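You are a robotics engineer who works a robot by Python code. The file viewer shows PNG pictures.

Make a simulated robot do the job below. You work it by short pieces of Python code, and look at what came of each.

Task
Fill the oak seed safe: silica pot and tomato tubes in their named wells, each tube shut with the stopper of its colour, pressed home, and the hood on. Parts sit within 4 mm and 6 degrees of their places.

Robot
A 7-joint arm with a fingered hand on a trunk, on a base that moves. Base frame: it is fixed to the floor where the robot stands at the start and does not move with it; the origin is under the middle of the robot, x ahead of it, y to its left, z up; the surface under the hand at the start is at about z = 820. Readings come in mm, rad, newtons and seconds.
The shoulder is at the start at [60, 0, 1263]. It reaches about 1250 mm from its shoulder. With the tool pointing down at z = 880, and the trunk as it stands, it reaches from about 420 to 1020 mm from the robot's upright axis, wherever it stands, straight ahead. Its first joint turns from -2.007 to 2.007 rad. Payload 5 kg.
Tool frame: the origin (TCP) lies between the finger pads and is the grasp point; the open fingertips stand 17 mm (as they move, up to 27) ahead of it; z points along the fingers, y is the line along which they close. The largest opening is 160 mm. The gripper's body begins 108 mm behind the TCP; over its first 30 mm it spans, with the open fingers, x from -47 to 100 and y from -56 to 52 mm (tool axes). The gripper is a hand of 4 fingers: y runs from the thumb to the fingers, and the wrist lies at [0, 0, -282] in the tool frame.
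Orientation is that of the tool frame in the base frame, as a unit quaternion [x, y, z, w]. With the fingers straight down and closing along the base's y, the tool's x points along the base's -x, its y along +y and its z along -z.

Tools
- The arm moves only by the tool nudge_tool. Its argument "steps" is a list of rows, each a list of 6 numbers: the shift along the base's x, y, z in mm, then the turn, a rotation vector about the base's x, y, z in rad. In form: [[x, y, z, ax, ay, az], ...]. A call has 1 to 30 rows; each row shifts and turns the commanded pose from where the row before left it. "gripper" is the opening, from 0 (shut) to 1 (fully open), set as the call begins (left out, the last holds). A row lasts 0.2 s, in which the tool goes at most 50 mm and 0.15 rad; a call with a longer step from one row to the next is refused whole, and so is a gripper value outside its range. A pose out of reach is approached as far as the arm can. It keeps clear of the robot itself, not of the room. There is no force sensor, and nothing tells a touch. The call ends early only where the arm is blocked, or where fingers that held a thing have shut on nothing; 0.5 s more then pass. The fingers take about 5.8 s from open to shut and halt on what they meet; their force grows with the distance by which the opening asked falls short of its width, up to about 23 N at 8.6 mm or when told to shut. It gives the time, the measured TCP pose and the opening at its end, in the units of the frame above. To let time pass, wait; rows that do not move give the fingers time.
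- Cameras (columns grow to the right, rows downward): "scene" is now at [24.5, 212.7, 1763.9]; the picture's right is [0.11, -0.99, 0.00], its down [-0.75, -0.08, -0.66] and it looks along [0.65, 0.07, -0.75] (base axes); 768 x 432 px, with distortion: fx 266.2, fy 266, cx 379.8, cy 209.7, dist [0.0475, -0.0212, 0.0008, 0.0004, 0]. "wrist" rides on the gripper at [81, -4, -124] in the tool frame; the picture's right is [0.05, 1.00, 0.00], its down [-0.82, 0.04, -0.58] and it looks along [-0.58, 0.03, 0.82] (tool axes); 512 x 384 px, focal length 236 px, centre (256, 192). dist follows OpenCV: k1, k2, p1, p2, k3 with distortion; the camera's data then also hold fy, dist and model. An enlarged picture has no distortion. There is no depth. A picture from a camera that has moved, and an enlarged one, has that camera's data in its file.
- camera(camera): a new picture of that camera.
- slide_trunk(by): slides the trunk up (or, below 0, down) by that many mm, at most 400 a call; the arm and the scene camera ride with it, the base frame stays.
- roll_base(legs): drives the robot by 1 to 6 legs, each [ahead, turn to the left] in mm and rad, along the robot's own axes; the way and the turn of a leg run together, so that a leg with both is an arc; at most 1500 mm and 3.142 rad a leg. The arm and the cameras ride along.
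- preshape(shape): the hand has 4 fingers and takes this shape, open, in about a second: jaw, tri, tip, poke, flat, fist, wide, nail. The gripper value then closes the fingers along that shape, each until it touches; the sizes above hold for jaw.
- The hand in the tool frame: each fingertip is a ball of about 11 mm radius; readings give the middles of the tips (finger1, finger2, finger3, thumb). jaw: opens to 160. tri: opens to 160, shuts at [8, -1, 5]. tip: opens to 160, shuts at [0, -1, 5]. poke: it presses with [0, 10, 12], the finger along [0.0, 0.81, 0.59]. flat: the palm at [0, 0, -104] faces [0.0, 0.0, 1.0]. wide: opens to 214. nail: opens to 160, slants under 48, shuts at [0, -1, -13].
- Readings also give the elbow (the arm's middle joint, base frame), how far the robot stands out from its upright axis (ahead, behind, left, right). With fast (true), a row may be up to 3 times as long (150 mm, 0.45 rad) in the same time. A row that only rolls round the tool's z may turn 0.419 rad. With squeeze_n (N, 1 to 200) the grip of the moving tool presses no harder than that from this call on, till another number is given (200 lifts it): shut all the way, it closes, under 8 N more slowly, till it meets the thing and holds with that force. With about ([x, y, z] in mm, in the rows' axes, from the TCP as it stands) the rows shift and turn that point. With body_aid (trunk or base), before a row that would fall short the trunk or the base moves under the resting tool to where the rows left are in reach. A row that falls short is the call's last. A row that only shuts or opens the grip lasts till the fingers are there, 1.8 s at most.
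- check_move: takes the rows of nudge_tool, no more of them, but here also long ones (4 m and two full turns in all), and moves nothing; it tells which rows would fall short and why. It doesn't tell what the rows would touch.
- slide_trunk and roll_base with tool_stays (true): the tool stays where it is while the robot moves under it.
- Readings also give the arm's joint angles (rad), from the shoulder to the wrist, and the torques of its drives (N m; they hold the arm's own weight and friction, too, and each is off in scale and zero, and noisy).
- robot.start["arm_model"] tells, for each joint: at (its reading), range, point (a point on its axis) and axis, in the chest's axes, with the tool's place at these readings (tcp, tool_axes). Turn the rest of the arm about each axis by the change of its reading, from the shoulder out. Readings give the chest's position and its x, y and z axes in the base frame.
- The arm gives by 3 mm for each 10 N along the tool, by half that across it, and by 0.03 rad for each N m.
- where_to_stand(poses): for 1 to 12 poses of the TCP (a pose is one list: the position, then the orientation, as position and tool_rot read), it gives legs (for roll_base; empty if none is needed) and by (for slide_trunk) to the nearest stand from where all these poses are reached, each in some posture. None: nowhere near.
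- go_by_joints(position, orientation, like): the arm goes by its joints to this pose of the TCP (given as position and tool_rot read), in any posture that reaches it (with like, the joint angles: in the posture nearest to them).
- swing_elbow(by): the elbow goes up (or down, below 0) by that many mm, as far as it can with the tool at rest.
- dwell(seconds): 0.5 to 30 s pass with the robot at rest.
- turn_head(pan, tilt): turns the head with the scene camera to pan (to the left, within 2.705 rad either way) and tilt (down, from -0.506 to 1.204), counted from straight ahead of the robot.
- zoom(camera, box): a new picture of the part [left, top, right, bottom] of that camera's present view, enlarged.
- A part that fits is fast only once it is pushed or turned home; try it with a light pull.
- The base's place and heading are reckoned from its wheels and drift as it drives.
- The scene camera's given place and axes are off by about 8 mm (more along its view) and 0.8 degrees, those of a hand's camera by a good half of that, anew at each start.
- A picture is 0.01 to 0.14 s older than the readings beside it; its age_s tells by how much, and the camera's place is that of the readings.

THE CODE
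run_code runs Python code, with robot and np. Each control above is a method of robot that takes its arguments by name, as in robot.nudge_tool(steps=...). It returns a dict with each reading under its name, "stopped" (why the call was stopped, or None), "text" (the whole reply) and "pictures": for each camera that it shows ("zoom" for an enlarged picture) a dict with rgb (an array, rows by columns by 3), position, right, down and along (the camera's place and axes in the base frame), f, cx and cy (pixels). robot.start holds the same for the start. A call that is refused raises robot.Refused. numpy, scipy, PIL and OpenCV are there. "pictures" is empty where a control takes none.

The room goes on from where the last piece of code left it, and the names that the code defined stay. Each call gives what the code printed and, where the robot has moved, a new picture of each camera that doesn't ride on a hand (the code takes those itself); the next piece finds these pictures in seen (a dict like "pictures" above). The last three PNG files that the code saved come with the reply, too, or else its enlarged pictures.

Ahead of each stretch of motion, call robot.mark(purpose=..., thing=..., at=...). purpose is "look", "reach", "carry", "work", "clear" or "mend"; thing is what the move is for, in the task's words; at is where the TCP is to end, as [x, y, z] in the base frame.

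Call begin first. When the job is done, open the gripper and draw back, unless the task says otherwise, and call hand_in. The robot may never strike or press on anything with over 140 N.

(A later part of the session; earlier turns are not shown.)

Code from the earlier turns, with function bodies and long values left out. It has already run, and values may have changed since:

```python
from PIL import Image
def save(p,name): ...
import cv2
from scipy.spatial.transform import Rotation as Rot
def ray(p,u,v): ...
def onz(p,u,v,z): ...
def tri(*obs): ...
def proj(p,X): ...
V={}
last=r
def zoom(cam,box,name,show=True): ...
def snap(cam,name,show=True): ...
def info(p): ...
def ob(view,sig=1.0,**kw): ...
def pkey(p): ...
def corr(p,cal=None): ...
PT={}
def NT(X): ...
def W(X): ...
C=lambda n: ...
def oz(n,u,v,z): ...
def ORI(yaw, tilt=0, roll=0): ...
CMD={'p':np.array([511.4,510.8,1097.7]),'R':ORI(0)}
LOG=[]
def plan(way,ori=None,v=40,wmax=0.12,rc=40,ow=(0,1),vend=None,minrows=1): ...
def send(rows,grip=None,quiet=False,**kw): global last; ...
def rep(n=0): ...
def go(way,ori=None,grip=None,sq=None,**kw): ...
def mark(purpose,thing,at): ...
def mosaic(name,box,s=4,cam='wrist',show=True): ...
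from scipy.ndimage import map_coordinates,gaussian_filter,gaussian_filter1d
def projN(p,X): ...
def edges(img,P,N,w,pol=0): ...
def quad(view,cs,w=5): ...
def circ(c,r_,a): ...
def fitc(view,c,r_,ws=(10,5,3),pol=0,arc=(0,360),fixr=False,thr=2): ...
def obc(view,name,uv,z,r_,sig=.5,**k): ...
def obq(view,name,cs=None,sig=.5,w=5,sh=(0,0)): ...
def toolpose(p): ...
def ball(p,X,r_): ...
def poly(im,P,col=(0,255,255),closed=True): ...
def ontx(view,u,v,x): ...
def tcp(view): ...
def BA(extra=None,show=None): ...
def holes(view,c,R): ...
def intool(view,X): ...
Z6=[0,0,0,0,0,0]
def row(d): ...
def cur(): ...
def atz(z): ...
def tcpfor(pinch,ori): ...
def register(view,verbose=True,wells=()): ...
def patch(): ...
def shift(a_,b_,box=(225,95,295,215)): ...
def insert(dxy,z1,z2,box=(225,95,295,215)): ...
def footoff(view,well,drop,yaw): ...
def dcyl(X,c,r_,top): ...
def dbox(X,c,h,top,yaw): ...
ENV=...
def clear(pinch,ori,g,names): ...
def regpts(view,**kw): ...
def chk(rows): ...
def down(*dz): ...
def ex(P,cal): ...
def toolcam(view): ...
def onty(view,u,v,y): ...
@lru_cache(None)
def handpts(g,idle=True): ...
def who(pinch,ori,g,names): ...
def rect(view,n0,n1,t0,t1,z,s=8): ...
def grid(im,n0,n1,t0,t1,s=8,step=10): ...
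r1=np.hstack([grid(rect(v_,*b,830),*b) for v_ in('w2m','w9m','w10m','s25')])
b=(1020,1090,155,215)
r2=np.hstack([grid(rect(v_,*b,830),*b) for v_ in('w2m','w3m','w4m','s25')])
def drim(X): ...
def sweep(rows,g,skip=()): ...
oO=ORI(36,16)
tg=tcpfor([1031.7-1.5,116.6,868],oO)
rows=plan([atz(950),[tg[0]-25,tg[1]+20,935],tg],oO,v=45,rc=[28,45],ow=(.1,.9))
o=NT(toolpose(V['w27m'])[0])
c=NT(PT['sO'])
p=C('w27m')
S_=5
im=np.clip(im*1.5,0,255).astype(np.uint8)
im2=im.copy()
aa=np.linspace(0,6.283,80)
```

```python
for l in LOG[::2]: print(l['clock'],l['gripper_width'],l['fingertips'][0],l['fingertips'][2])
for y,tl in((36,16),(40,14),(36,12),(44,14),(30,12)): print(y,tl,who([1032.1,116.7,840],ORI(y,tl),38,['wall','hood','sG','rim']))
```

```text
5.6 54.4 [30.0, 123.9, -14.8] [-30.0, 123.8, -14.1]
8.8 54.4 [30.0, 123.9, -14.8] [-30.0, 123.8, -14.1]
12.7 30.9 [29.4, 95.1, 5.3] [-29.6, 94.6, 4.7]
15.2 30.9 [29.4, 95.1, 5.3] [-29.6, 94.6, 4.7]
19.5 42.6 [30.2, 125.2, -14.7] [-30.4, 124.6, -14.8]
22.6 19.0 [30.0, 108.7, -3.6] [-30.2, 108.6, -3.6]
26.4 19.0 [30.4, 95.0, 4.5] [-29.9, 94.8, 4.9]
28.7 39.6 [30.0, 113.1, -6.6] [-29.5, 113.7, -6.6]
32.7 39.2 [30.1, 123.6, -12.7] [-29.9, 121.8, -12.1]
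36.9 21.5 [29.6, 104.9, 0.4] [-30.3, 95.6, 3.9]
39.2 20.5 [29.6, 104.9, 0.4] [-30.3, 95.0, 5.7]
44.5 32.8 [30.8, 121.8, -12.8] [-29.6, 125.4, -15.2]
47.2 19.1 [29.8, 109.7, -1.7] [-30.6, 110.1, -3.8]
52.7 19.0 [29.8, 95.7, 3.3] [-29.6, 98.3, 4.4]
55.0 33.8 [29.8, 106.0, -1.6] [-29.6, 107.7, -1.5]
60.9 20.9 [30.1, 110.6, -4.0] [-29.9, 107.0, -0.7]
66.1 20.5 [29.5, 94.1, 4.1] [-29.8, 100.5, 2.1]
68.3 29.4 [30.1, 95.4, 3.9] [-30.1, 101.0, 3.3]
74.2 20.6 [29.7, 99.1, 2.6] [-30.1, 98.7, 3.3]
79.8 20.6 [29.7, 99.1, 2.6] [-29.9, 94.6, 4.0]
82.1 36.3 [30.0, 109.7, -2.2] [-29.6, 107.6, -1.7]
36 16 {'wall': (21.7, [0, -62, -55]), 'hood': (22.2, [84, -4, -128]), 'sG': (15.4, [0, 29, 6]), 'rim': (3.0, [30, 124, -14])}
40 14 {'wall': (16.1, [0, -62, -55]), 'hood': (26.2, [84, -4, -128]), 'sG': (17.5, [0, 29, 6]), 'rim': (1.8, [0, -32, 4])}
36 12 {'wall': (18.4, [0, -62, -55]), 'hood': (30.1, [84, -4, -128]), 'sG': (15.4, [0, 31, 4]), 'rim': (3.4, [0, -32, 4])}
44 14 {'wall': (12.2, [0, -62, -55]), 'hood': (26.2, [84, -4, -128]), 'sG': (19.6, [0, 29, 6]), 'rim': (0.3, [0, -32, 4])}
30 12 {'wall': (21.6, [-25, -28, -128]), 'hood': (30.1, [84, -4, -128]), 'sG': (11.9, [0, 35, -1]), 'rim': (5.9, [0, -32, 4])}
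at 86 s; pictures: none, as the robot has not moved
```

```python
hp1=handpts
IDLE_IN=[True]
def handpts(g,idle=True):
    P,l=hp1(g)
    if not IDLE_IN[0]: return P,l
    E=np.vstack([np.linspace([s*30,124,-14,11],[s*30,95,5,11],5) for s in(-1,1)]+[np.linspace([s*30,95,5,11],[s*30,65,-55,12],7) for s in(-1,1)]); return np.r_[P,E],np.r_[l,[21]*len(E)]
for y,tl in((34,4),(34,6),(30,6),(34,8)): print(y,tl,who([1032.1,116.7,840.3],ORI(y,tl),36,['wall','hood','sG','rim']))
for l in LOG[1::2]: print(l['clock'],l['gripper_width'],l['fingertips'][0],l['fingertips'][2])
```

```text
34 4 {'wall': (4.0, [-25, -28, -128]), 'hood': (44.6, [84, -4, -128]), 'sG': (13.7, [0, 34, -1]), 'rim': (2.3, [-30, 95, 5])}
34 6 {'wall': (8.0, [-25, -28, -128]), 'hood': (41.3, [84, -4, -128]), 'sG': (13.9, [0, 34, -1]), 'rim': (1.5, [30, 110, -4])}
30 6 {'wall': (9.2, [-25, -28, -128]), 'hood': (41.3, [84, -4, -128]), 'sG': (11.4, [0, 37, -4]), 'rim': (-2.0, [30, 102, 0])}
34 8 {'wall': (11.9, [-25, -28, -128]), 'hood': (37.8, [84, -4, -128]), 'sG': (14.2, [0, 34, -1]), 'rim': (0.7, [30, 110, -4])}
7.7 54.4 [30.0, 123.9, -14.8] [-30.0, 123.8, -14.1]
9.7 36.7 [30.0, 123.9, -14.8] [-30.0, 123.8, -14.1]
14.1 30.9 [29.4, 95.1, 5.3] [-29.6, 94.6, 4.7]
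16.7 42.9 [30.3, 116.6, -8.0] [-30.0, 118.3, -9.2]
20.7 42.6 [30.2, 125.2, -14.7] [-30.4, 124.6, -14.8]
25.3 19.0 [30.4, 95.0, 4.5] [-29.9, 94.8, 4.9]
27.5 19.3 [30.4, 95.0, 4.5] [-29.9, 94.8, 4.9]
31.5 39.2 [30.1, 123.6, -12.7] [-29.9, 121.8, -12.1]
34.5 21.5 [29.6, 104.9, 0.4] [-30.1, 109.2, -3.0]
38.1 21.5 [29.6, 104.9, 0.4] [-30.3, 95.6, 3.9]
41.2 32.8 [30.2, 122.0, -12.0] [-29.6, 125.4, -15.2]
45.7 32.8 [30.8, 121.8, -12.8] [-29.6, 125.4, -15.2]
51.4 19.0 [29.8, 95.7, 3.3] [-29.6, 98.3, 4.4]
53.9 19.1 [29.8, 95.4, 4.0] [-30.3, 96.9, 3.6]
59.4 33.6 [30.3, 124.0, -15.2] [-30.2, 122.9, -13.2]
64.8 20.5 [29.5, 94.1, 4.1] [-29.8, 100.5, 2.1]
67.3 20.5 [29.5, 94.1, 4.1] [-29.8, 100.5, 2.1]
72.1 31.3 [29.7, 125.4, -15.0] [-29.2, 122.3, -13.3]
78.6 20.6 [29.7, 99.1, 2.6] [-29.9, 94.6, 4.0]
81.0 20.6 [29.7, 99.1, 2.6] [-29.9, 94.6, 4.0]
86.1 38.3 [30.1, 125.2, -15.6] [-29.7, 124.7, -15.5]
at 86 s; pictures: none, as the robot has not moved
```

```python
IDLE_IN[0]=False
for l in LOG:
    H,lab=handpts(round(l['gripper_width'])); R=Rot.from_quat(l['tool_rot']); X=NT(R.apply(H[:,:3])+l['position']-np.r_[119.2,6.6,0])
    a_=X[:,0]+H[:,3]; e=NT(R.apply([0,1,0])); tl=np.degrees(np.arcsin(-R.apply([1,0,0])[2]))
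    if l is LOG[0] or abs(l['position'][1]-prev)>20: print(l['clock'],'yaw %.0f tilt %.0f g %.0f'%(np.degrees(np.arctan2(-e[0],e[1])),tl,l['gripper_width']),'ahead',l['stands out'][0],'model',a_.max().round(1),H[a_.argmax(),:3].round(),'thumb',a_[lab==1].max().round(1),'tcp',(NT(l['position'])[0]-119.1).round(1))
    prev=l['position'][1]
IDLE_IN[0]=True
```

```text
5.6 yaw 0 tilt -0 g 54 ahead 741.0 model 738.6 [   0.    0. -282.] thumb 689.2 tcp 672.0
7.7 yaw 40 tilt -0 g 54 ahead 884.0 model 882.8 [   0.    0. -282.] thumb 874.4 tcp 815.2
12.7 yaw 40 tilt -0 g 31 ahead 852.0 model 850.5 [   0.    0. -282.] thumb 839.9 tcp 784.3
19.5 yaw 45 tilt 0 g 43 ahead 783.0 model 778.2 [   0.    0. -282.] thumb 774.2 tcp 712.9
25.3 yaw 45 tilt -0 g 19 ahead 800.0 model 798.7 [   0.    0. -282.] thumb 790.0 tcp 732.2
31.5 yaw 65 tilt 0 g 39 ahead 795.0 model 786.5 [  0. -62. -55.] thumb 786.5 tcp 713.3
36.9 yaw 65 tilt -0 g 22 ahead 812.0 model 805.7 [  0. -58. -55.] thumb 805.7 tcp 735.8
44.5 yaw 25 tilt 28 g 33 ahead 750.0 model 744.1 [  0. -29.   4.] thumb 744.1 tcp 717.7
51.4 yaw 65 tilt 28 g 19 ahead 799.0 model 789.2 [  0. -58. -55.] thumb 789.2 tcp 731.0
59.4 yaw 25 tilt 28 g 34 ahead 748.0 model 741.4 [  0. -30.   4.] thumb 741.4 tcp 714.7
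64.8 yaw 65 tilt 28 g 20 ahead 800.0 model 791.6 [  0. -58. -55.] thumb 791.6 tcp 733.2
72.1 yaw 27 tilt 28 g 31 ahead 746.0 model 738.8 [  0. -28.   4.] thumb 738.8 tcp 711.9
78.6 yaw 65 tilt 28 g 21 ahead 797.0 model 788.2 [  0. -58. -55.] thumb 788.2 tcp 729.6
86.1 yaw 36 tilt 16 g 38 ahead 961.0 model 950.7 [  0. -62. -55.] thumb 950.7 tcp 909.4
at 86 s; pictures: none, as the robot has not moved
```

```python
oO=ORI(35,9); tg=tcpfor([1032.1,116.7,840.3],oO)-[.9,-.4,.2]
mark('reach','orange stopper',tg)
rows=plan([tg],oO,v=12); sweep(rows,38); send(chk(rows)); print(last['stands out'])
mosaic('w28m',[100,60,400,270],4); tcp('w28m')
c=fitc('w28m',NT(PT['sO']),12.1,ws=(14,6,3),thr=1,fixr=True); print(c,intool('w28m',W(c[0]-[0,0,5.8])))
```

```text
{'wall': (14.5, 3), 'sG': (15.1, 3), 'sO': (2.7, 2), 'rim': (0.8, 3)}
t 87.2 rows 4 nt [1031.1  118.1  846.3] err [1.4 0.2 1.3] [-0.003  0.002  0.004] grip 38.3 [-0.3, 30.0, 5.3] [-0.2, -31.9, 4.3] tq [-0.42, -50.49, 6.71, -11.78, 0.35, 0.0, 0.27]
[967.0, 310.0, 350.0, 350.0]
w28m tcp [1031.1  118.   845.8] err [1.4 0.1 0.7] [-0.0012  0.0032  0.0043]
(array([1032.23775023,  116.53122547,  846.07597479]), 12.1, array([580.09899999, 492.28743509]), 0.9666666666666667) [ 0.76 -1.87  5.46]
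at 87 s; pictures: scene, w28m.png
```

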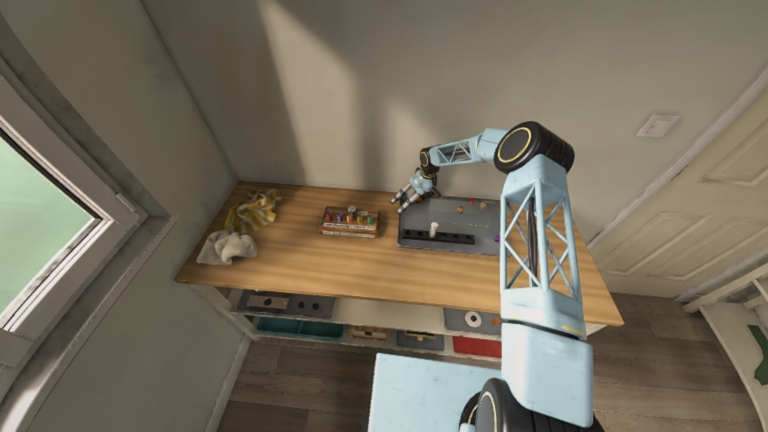

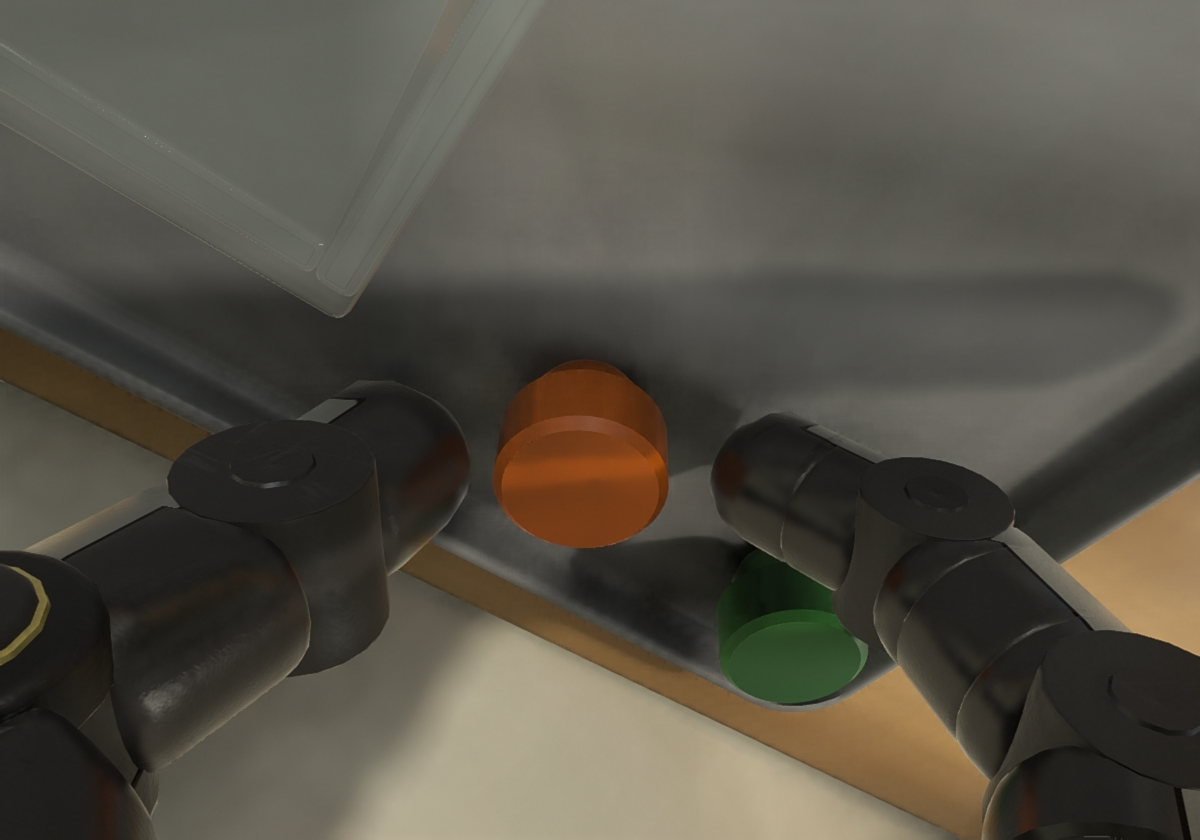

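```python
send([row([-.1,-.8,-.4]),Z6,Z6,Z6,Z6],grip=19,squeeze_n=14); print(last['fingertips'])
mosaic('w29m',[100,60,500,270],4); tcp('w29m')
```

```text
t 89.0 rows 5 nt [1031.   117.7  846.1] err [1.4 0.6 1.5] [-0.003  0.002  0.004] grip 24.5 [0.1, 20.9, 5.9] [0.2, -24.0, 2.7] tq [0.58, -50.78, 7.05, -11.83, 0.23, 0.01, 0.13]
[[30.2, 107.4, -0.2], [0.1, 20.9, 5.9], [-30.6, 103.2, 2.0], [0.2, -24.0, 2.7]]
w29m tcp [1030.9  117.7  845.6] err [1.3 0.6 1. ] [-0.0022  0.002   0.0046]
at 89 s; pictures: scene, w29m.png
```

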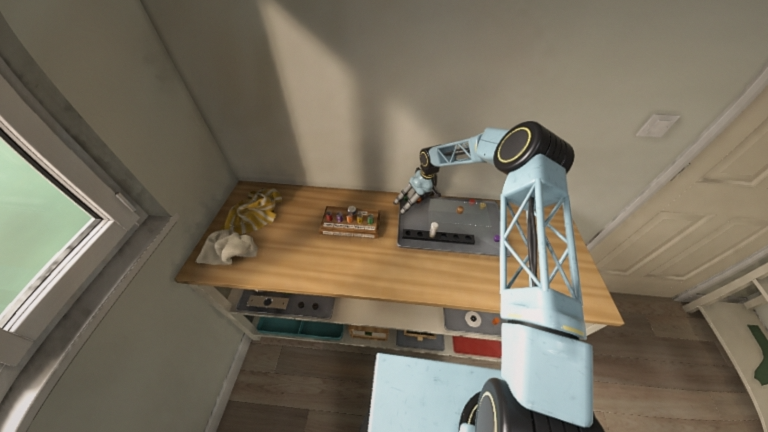

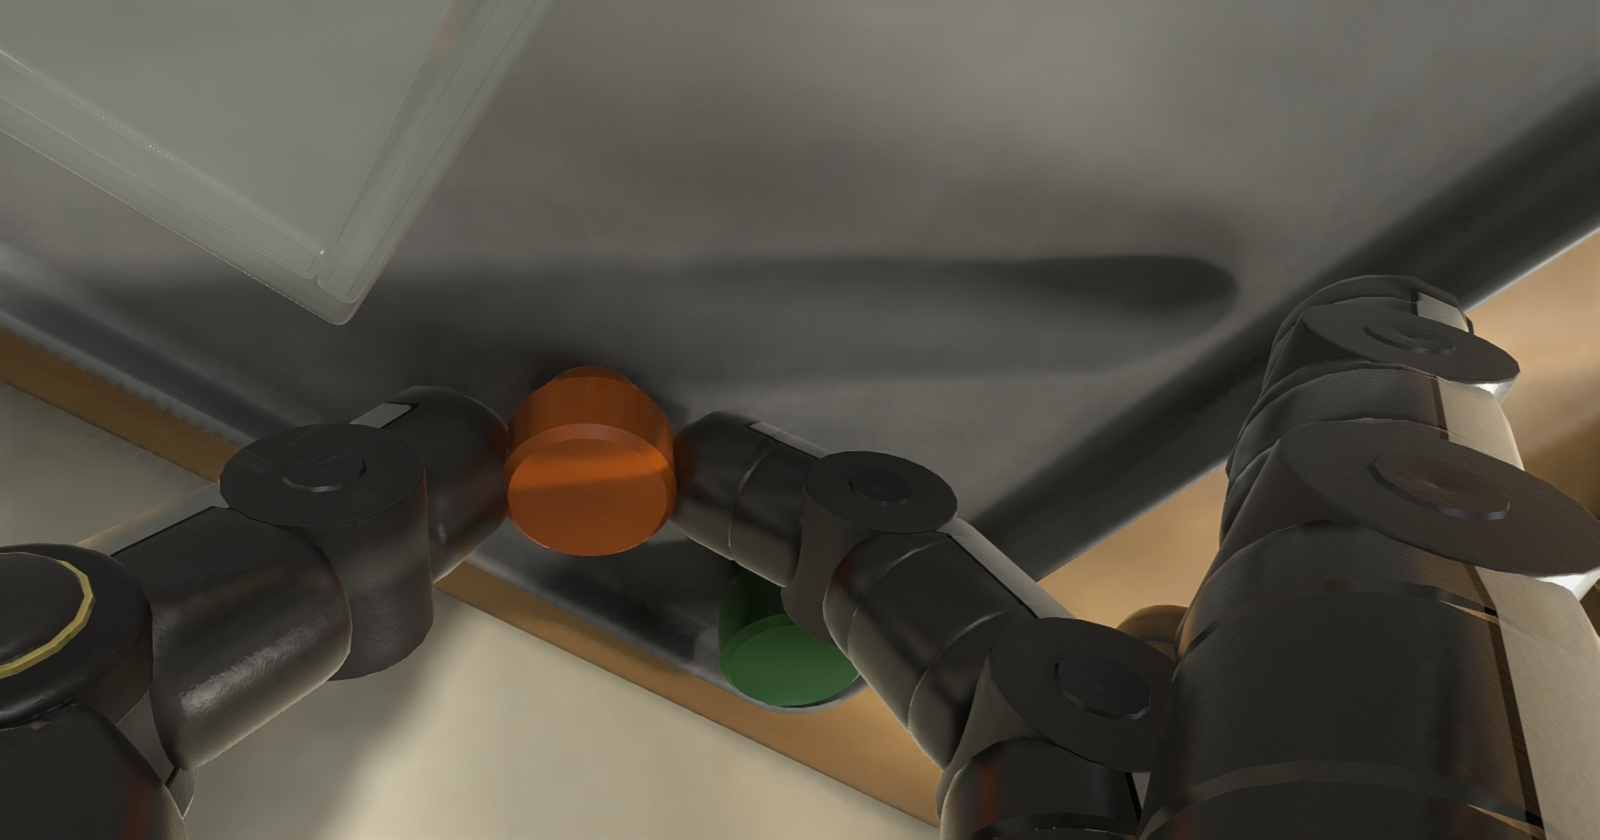

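```python
oS=ORI(65,9); wl=NT(PT['wB']); tg=tcpfor([wl[0]-.4-1.5,wl[1]-1+.7,921],oS)
mark('carry','orange stopper',tg-[0,0,12])
rows=np.r_[plan([cur()+[-3,0,45],[tg[0]+25,tg[1]-40,962],tg+[0,0,22],tg+[0,0,8]],oS,v=42,rc=[25,40,10],ow=(.15,.9)),down(5,3)]; sweep(rows,24,['sO'])
send(chk(rows)); ENV.pop('sO')
mosaic('w30m',[90,0,450,300],4); register('w30m'); zoom('scene',[290,175,418,247],'s30');
```

```text
{'wall': (14.9, 0), 'wPl': (22.7, 13), 'wB': (9.2, 13), 'wPe': (20.2, 13), 'wSt': (10.6, 6), 'sG': (17.5, 0), 'rim': (4.2, 0)}
t 92.3 rows 14 nt [851.4 407.5 928.1] err [1.2 0.6 2.2] [0.003 0.002 0.003] grip 24.1 [0.1, 20.9, 5.9] [0.2, -24.0, 2.7] tq [-0.55, -44.49, 8.71, -11.65, 0.2, -0.04, 0.21]
w30m reg 148 med 0.06 ('tcp', array([851.99, 407.21, 928.25]), 'off', array([1.81, 0.28, 2.32]))
at 92 s; pictures: scene, w30m.png, s30.png
```

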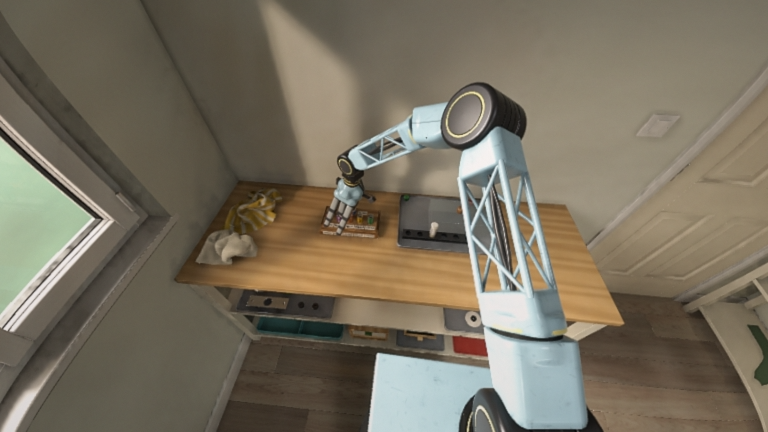

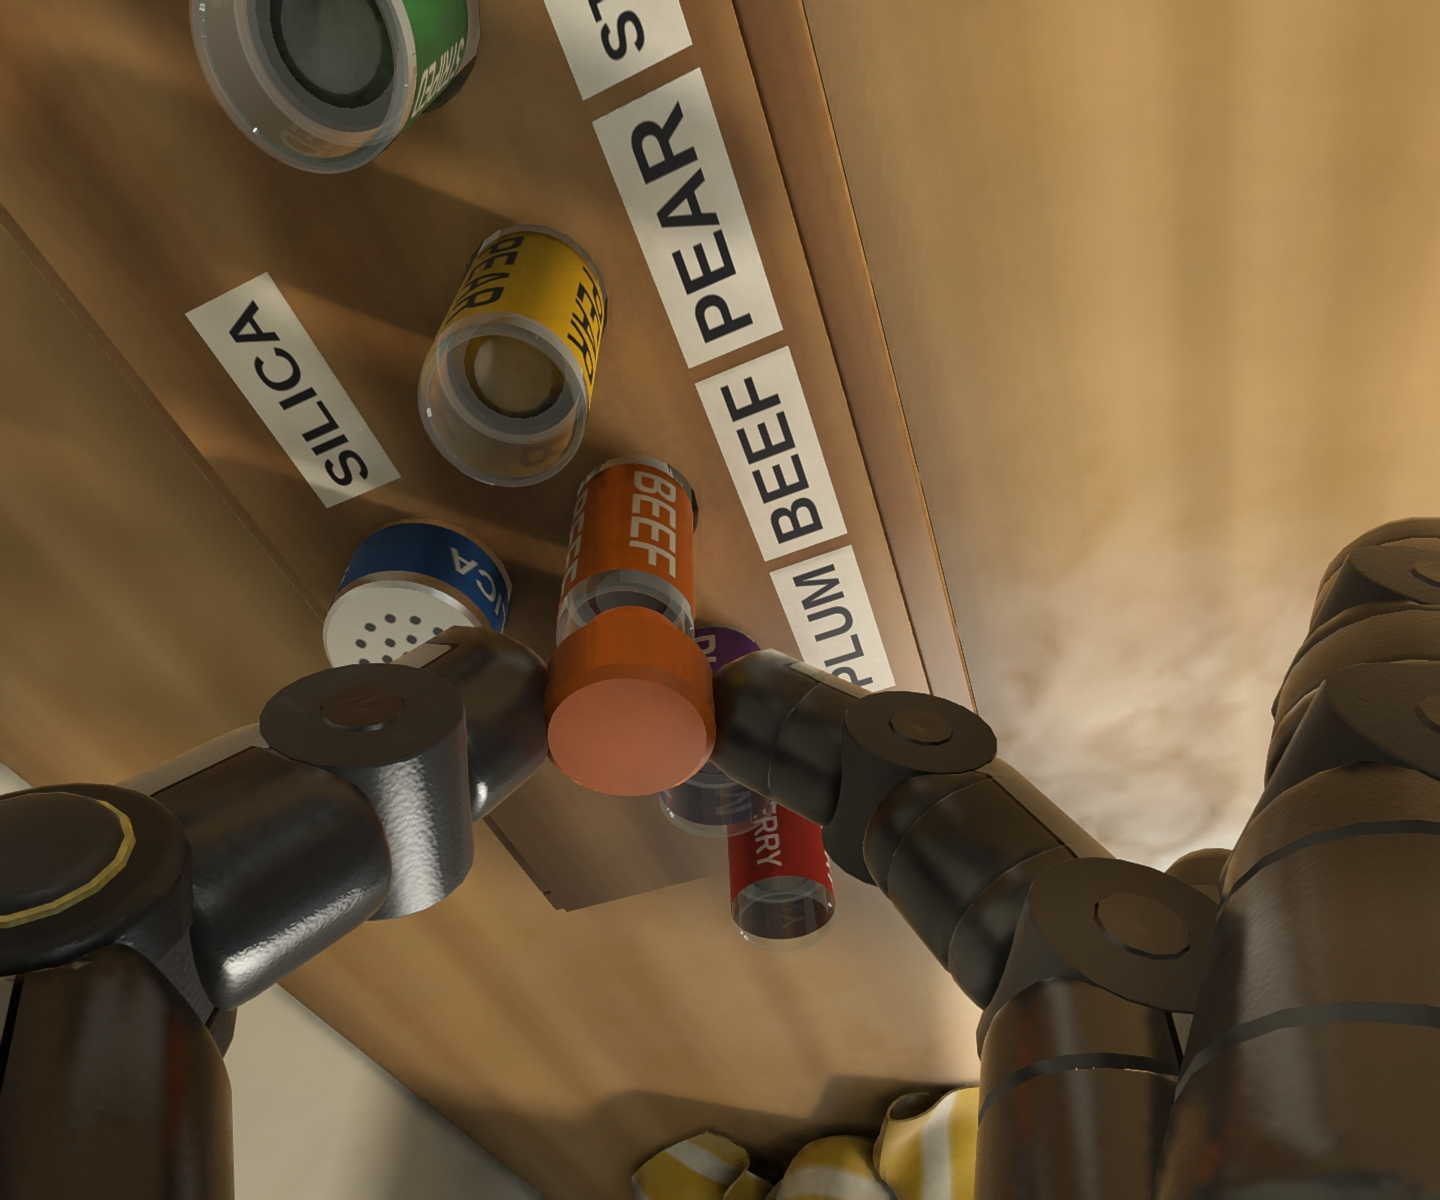

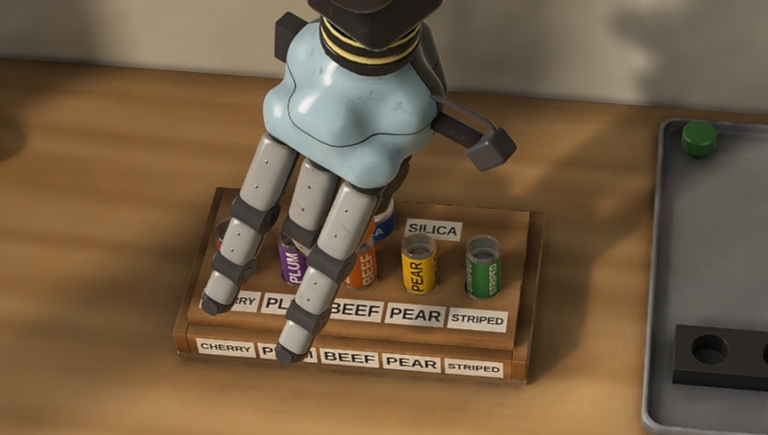

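```python
ZT=901.7
for v_ in('w18m','w21m','w25m'): register(v_,False)
pe=fitc('w30m',np.r_[NT(PT['wPe'])[:2],ZT],12,ws=(8,4,2),thr=1);print('pear top',pe,NT(PT['wPe']))
print('pear inner',fitc('w30m',pe[0],10.5,ws=(4,2),thr=1))
for z in(896.5,897.5): print('pear label',fitc('w30m',np.r_[pe[0][:2],z],12.1,arc=(180,320),ws=(5,3),fixr=True)[::3])
print('striped top',fitc('w30m',np.r_[NT(PT['wSt'])[:2],ZT],12,ws=(10,4,2),thr=1,arc=(-40,170))[:2],fitc('w21m',np.r_[NT(PT['wSt'])[:2],ZT],12,ws=(10,4,2),thr=1)[:2])
print('beef top earlier',fitc('w18m',np.r_[NT(PT['wB'])[:2],ZT],12,ws=(10,4,2),thr=1)[:2])
for z in(896.5,897.5): print('beef label',fitc('w30m',[853.4,406.5,z],12.1,arc=(180,310),ws=(6,3),fixr=True)[::3])
o=register('w30m',False)
print('st top',fitc('w30m',[853.6,407.2,o[2]+.5],12.1,ws=(8,4,2),thr=1,pol=-1))
print('cap low',fitc('w30m',[853.6,407.2,o[2]+.5-13.2],13.6,ws=(6,3,2),thr=1,arc=(180,310),fixr=True))
print('plug',fitc('w30m',[853.6,407.2,o[2]+.5-21.8],9.5,ws=(6,3,2),thr=1,arc=(220,270),fixr=True))
```

```text
pear top (array([855.49255301, 364.0262645 , 901.7       ]), np.float64(12.19456560965425), array([501.81444872, 409.42386382]), 1.0) [854.7493518  363.28556453 860.79643971]
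pear inner (array([855.48229677, 364.03267181, 901.7       ]), np.float64(10.516858317525761), array([501.89777175, 409.43921885]), 1.0)
pear label (array([855.76139573, 364.04036771, 896.5       ]), 1.0)
pear label (array([855.47933716, 363.81189628, 897.5       ]), 1.0)
striped top (array([855.91814902, 318.60080252, 901.7       ]), np.float64(12.01128096316616)) (array([856.58419234, 319.82689358, 901.7       ]), np.float64(11.698762228296701))
beef top earlier (array([853.48553634, 406.29972315, 901.7       ]), np.float64(12.006010185815379))
beef label (array([853.26920786, 405.41307132, 896.5       ]), 0.82)
beef label (array([853.32672421, 405.90336675, 897.5       ]), 0.7837837837837838)
st top (array([853.30192675, 408.31729772, 928.74920464]), np.float64(12.360710032784072), array([626.98459058, 740.53477465]), 1.0)
cap low (array([853.18303377, 407.85754999, 915.54920464]), 13.6, array([629.69977957, 684.06439615]), 1.0)
plug (array([853.25124152, 407.75691429, 906.94920464]), 9.5, array([630.96882966, 651.82013128]), 1.0)
at 92 s; pictures: none, as the robot has not moved
```

```python
ZT=902.7
def chroma(view):
    q=dict(V[view]); im=q['rgb'].astype(float); s=(im.max(2)-im.min(2))/(im.max(2)+12)*255; q['rgb']=np.repeat(s[...,None],3,2); V[view+'c']=q; return view+'c'
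def overlay(view,box,circs,S_=4,gain=1.5,name='o.png'):
    p=C(view);l,t,r_,b=box;im=np.clip(cv2.resize(p['rgb'][t:b,l:r_],None,fx=S_,fy=S_,interpolation=cv2.INTER_CUBIC)*float(gain),0,255).astype(np.uint8);im2=im.copy()
    for c,rr,col in circs: poly(im2,(projN(p,circ(c,rr,aa))-[l,t]+.5)*S_-.5,col)
    Image.fromarray(np.hstack([im,im2])).save(name)
cv_=chroma('w30m')
pe=fitc('w30m',np.r_[NT(PT['wPe'])[:2],ZT],12,ws=(8,4,2),thr=1);print(pe[:2],fitc(cv_,np.r_[pe[0][:2],ZT-4.2],12.1,arc=(180,320),ws=(5,3),fixr=True,pol=1)[::3])
tb=fitc(cv_,[853,405.6,ZT-4.2],12.1,arc=(175,315),ws=(6,3),fixr=True,pol=1);print(tb[::3],fitc('w18m',np.r_[NT(PT['wB'])[:2],ZT],12,ws=(10,4,2),thr=1)[:2])
c=tb[0]; CY,YE=(0,255,255),(255,255,0)
overlay('w30m',(520,540,740,810),[(c,12.1,CY),([c[0],c[1],ZT],12,CY),([c[0],c[1],ZT],10.5,CY),([853.2,407.8,906.95],9.5,YE),([853.2,407.8,915.5],13.6,YE),([853.2,407.8,928.75],12.1,YE)])
```

```text
(array([855.15228171, 363.69459687, 902.7       ]), np.float64(12.099747723720242)) (array([855.17823422, 363.60644024, 898.5       ]), 1.0)
(array([853.64732132, 405.35296893, 898.5       ]), 0.6956521739130435) (array([854.87871871, 408.09006888, 902.7       ]), np.float64(12.128932493053298))
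at 92 s; pictures: o.png
```

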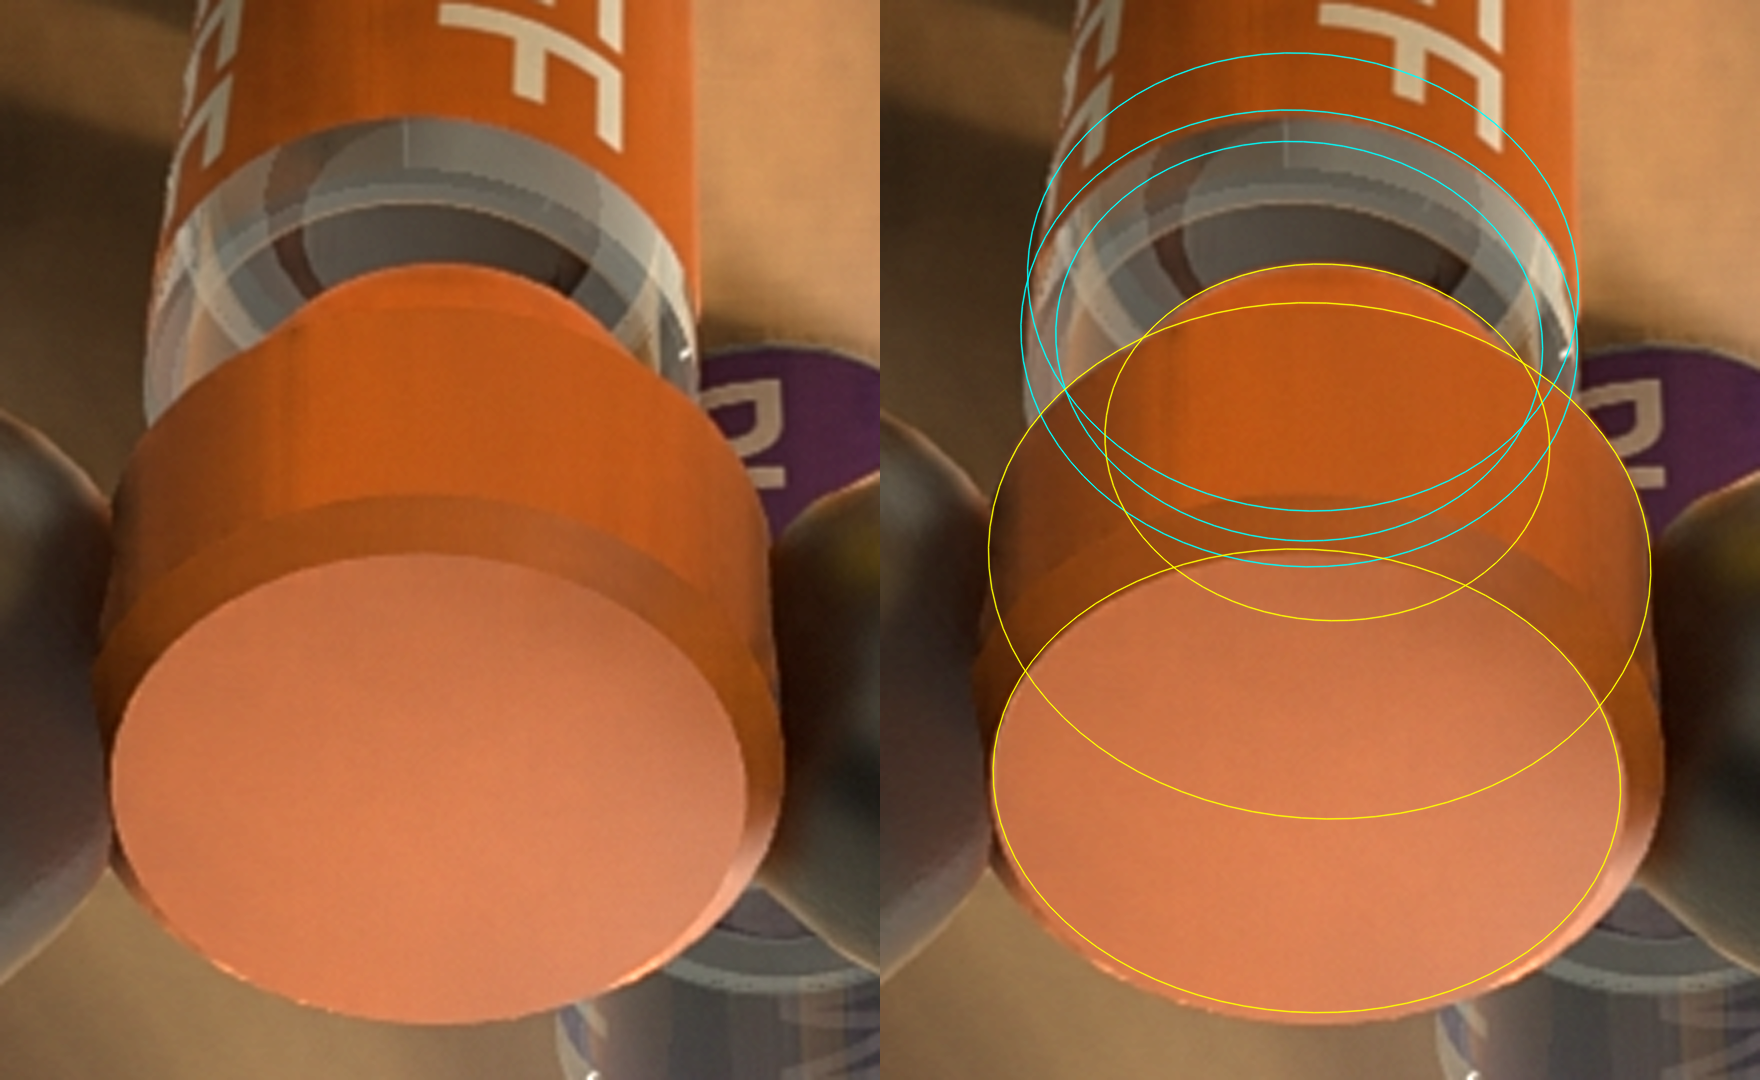

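```python
def search(view,c,r_,arc,pol,R=4):
    p=C(view); g=gaussian_filter(p['rgb'].astype(float),(1,1,0)); a=np.radians(np.linspace(*arc,50)); best=[]
    for dx in np.arange(-R,R+.01,.3):
        for dy in np.arange(-R,R+.01,.3):
            cc=np.array(c,float)+[dx,dy,0]; Pi=projN(p,circ(cc,r_-.35,a));Po=projN(p,circ(cc,r_+.35,a))
            f=lambda P:cv2.remap(g,P[None,:,0].astype(np.float32),P[None,:,1].astype(np.float32),cv2.INTER_LINEAR)[0]
            d_=f(Po)-f(Pi); s=np.clip(pol*d_.mean(1),-40,40).mean() if pol else np.sqrt(np.linalg.norm(d_,axis=1)).mean(); best.append((s,dx,dy))
    s,dx,dy=max(best); return np.array(c,float)+[dx,dy,0]
def aim(view,well,yaw,top_above=.5):
    o=register(view,False); cv_=chroma(view); arc=(180+yaw-65,180+yaw+65); wl=NT(PT[well])
    t0=search(cv_,[wl[0],wl[1],ZT-4.2],12.1,arc,1); tb=fitc(cv_,t0,12.1,arc=arc,ws=(3,2),fixr=True,pol=1)
    pin=o+NT(CMD['R'].apply([0,-1.5,5])); zt=o[2]+top_above
    s0_=search(view,[pin[0],pin[1],zt],12.2,(0,360),0,5); st=fitc(view,s0_,12.2,ws=(3,2),thr=1)
    parc=(180+yaw-22,180+yaw+22); pl=fitc(view,search(view,[st[0][0],st[0][1],zt-21.8],9.5,parc,0,1.2),9.5,ws=(3,2),thr=1,arc=parc,fixr=True)
    print('tube',tb[0].round(2),tb[3],'well',wl.round(1),'top',st[0].round(2),round(st[1],2),st[3],'plug',pl[0].round(2),pl[3],'pinch',pin.round(2))
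    c=tb[0];s=st[0];P=proj(C(view),W(s)).astype(int)
    overlay(view,(P[0]-110,P[1]-210,P[0]+110,P[1]+70),[(c,12.1,CY),([c[0],c[1],ZT],12,CY),([c[0],c[1],ZT],10.5,CY),(s-[0,0,21.8],9.5,YE),(s-[0,0,13.2],13.6,YE),(s,12.1,YE)],S_=3)
    return c,s,pl[0]
tb,st,pl=aim('w30m','wB',65)
```

```text
tube [854.78 408.2  898.5 ] 1.0 well [853.8 407.3 860.8] top [853.34 408.29 928.75] 12.34 1.0 plug [853.27 407.74 906.95] 1.0 pinch [853.68 407.28 923.31]
at 92 s; pictures: o.png
```

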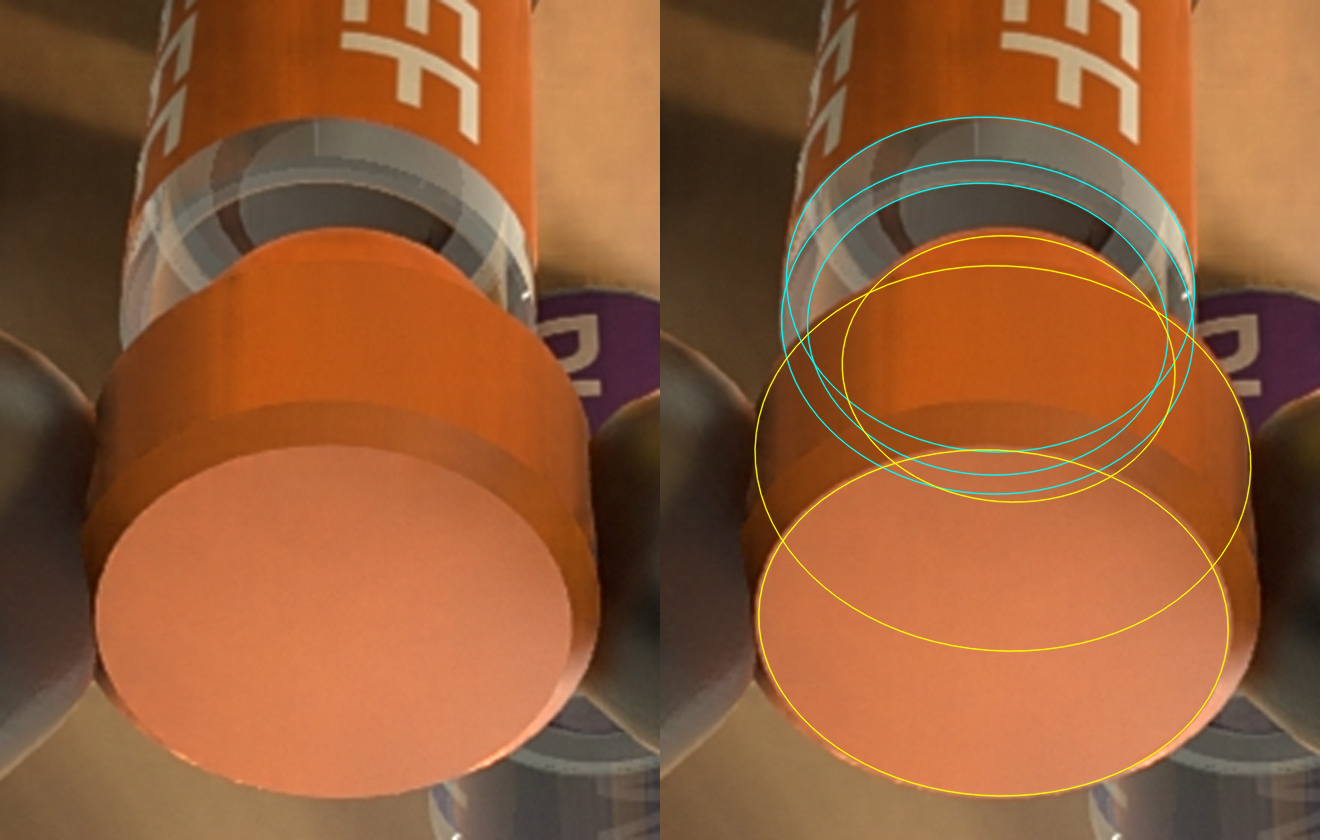

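```python
send([row([1.6,.8,-1.5]),row([0,0,-3]),row([0,0,-3.5]),row([0,0,-3.4])])
def stopper_state(view,well,top_above=1.0,show=True):
    mosaic(view,[90,0,400,260],4,show=False); o=register(view); pin=o+NT(CMD['R'].apply([0,-1.5,5]))
    st=fitc(view,search(view,[pin[0],pin[1],o[2]+top_above],12.2,(0,360),0,6),12.2,ws=(3,2),thr=1)
    print('top',st[0].round(2),round(st[1],2),st[2].round(1),st[3]); 
    if show: Image.fromarray(V[view]['rgb'][380:860,330:930]).resize((1200,960),Image.BICUBIC).save('o.png')
    return o,st
stopper_state('w31m','wB'); zoom('scene',[320,190,384,226],'s31');
```

```text
t 93.5 rows 4 nt [852.  407.1 916.5] err [ 0.2 -0.6  2. ] [0.003 0.002 0.003] grip 24.1 [0.1, 20.9, 5.9] [0.2, -24.0, 2.7] tq [0.46, -45.53, 8.5, -12.18, 0.25, -0.04, 0.12]
w31m reg 142 med 0.13 ('tcp', array([852.86, 407.98, 916.7 ]), 'off', array([1.07, 0.25, 2.16]))
top [854.01 408.63 917.7 ] 12.28 [626.8 740.5] 1.0
at 94 s; pictures: scene, o.png, s31.png
```

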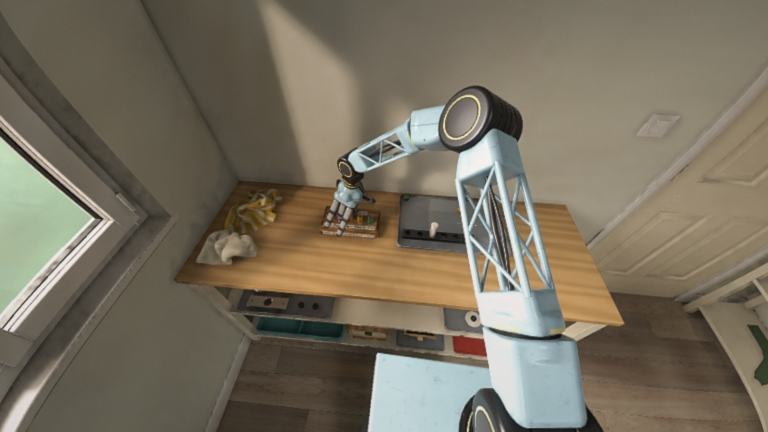

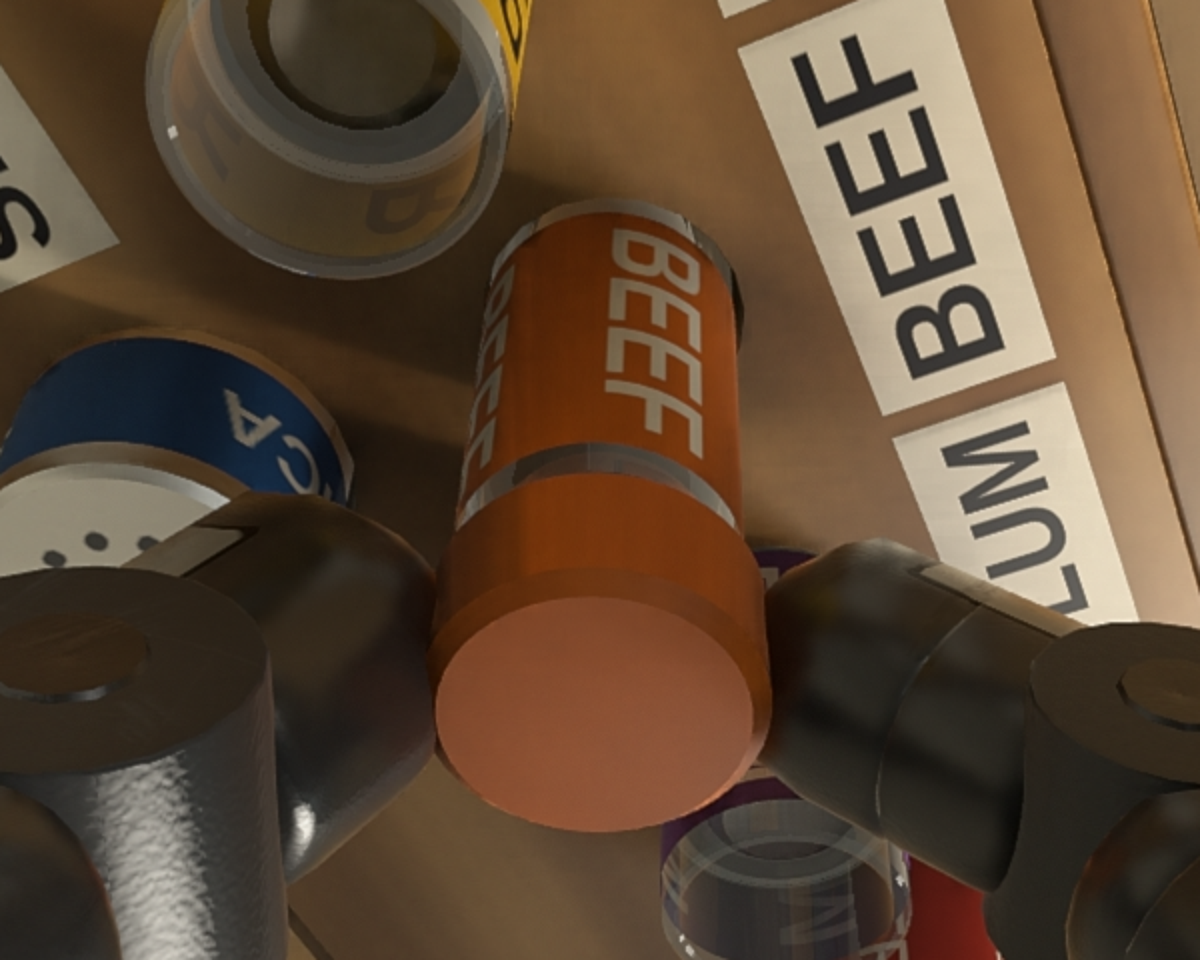

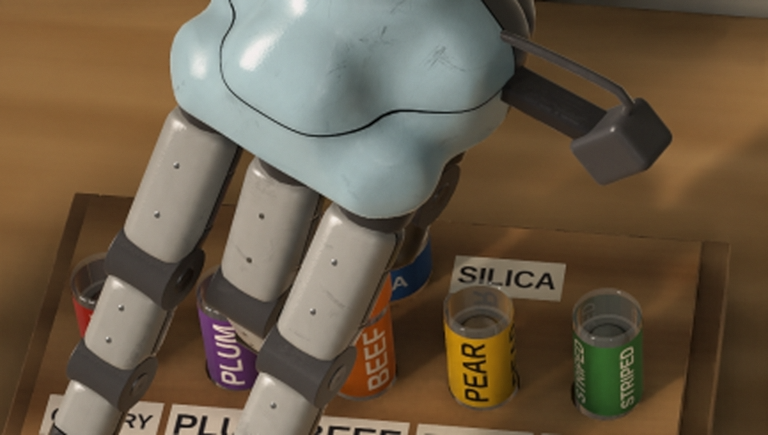

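```python
mark('work','orange stopper',atz(cur()[2]-7.5))
send(down(0,2.5,2.5,2.5,0),grip=0,squeeze_n=22)
stopper_state('w32m','wB');
```

```text
t 94.8 rows 5 nt [853.4 409.3 912.6] err [1.6 1.6 5.6] [0.004 0.001 0.003] grip 24.0 [-0.3, 21.4, 4.3] [-0.4, -22.6, 2.7] tq [0.1, -39.67, 6.43, -8.36, 0.25, 0.25, 0.18]
w32m reg 140 med 0.19 ('tcp', array([853.7 , 408.3 , 913.51]), 'off', array([1.92, 0.56, 6.47]))
top [854.88 409.7  914.51] 12.36 [628.5 743.9] 1.0
at 95 s; pictures: scene, o.png
```

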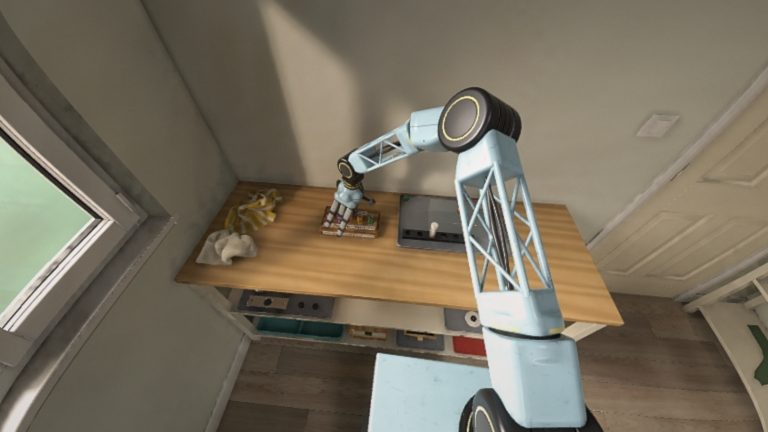

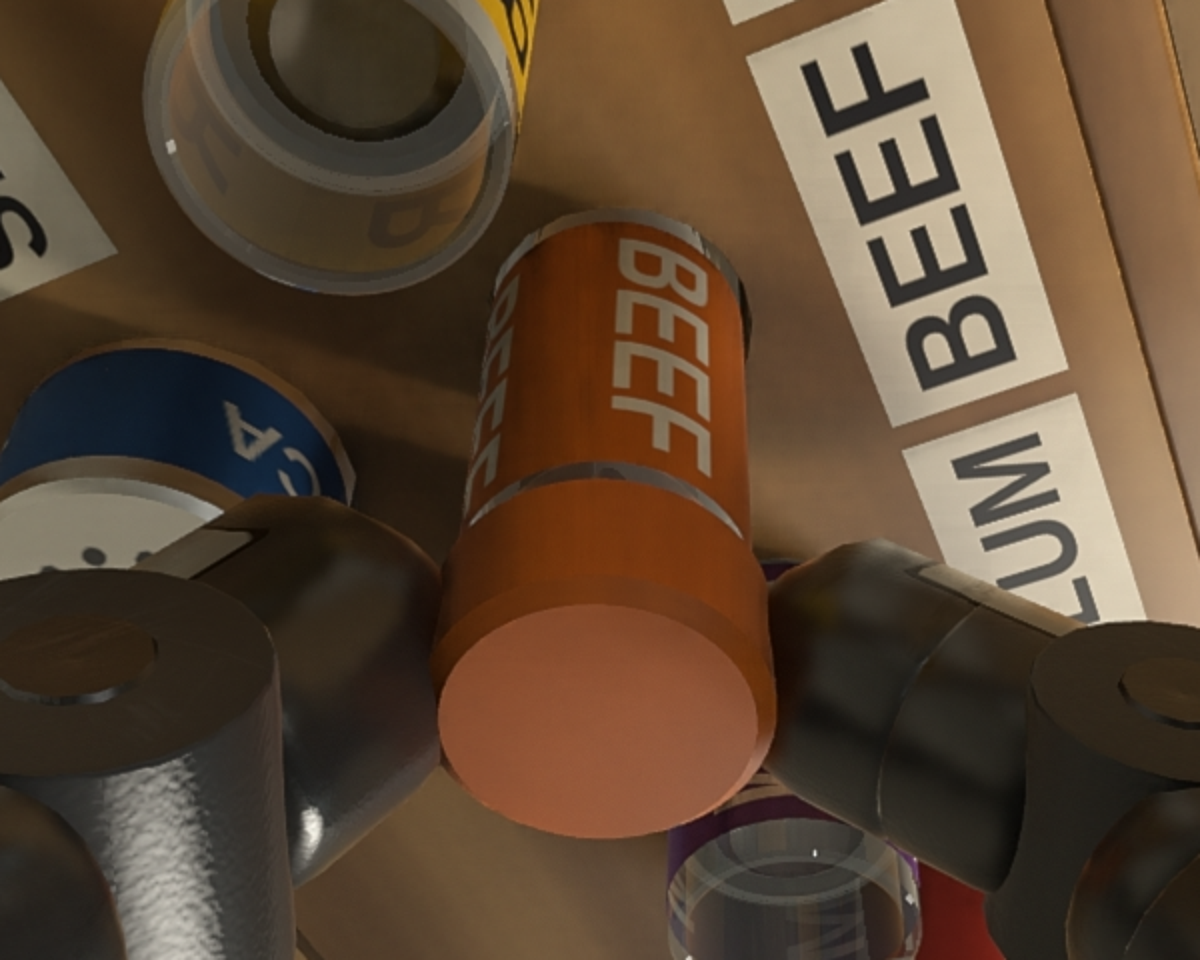

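```python
send(down(2,2,0,-5,-5,-4,-2))
stopper_state('w33m','wB');
```

```text
t 96.5 rows 7 nt [854.  410.  919.7] err [2.3 2.3 0.7] [0.003 0.002 0.003] grip 23.7 [-0.3, 21.6, 6.3] [-0.4, -22.6, 2.7] tq [0.76, -45.85, 8.22, -11.85, 0.25, 0.03, 0.32]
w33m reg 142 med 0.04 ('tcp', array([853.69, 408.15, 921.12]), 'off', array([1.9 , 0.42, 2.08]))
top [854.49 409.1  922.12] 12.24 [629.6 741.1] 1.0
at 97 s; pictures: scene, o.png
```

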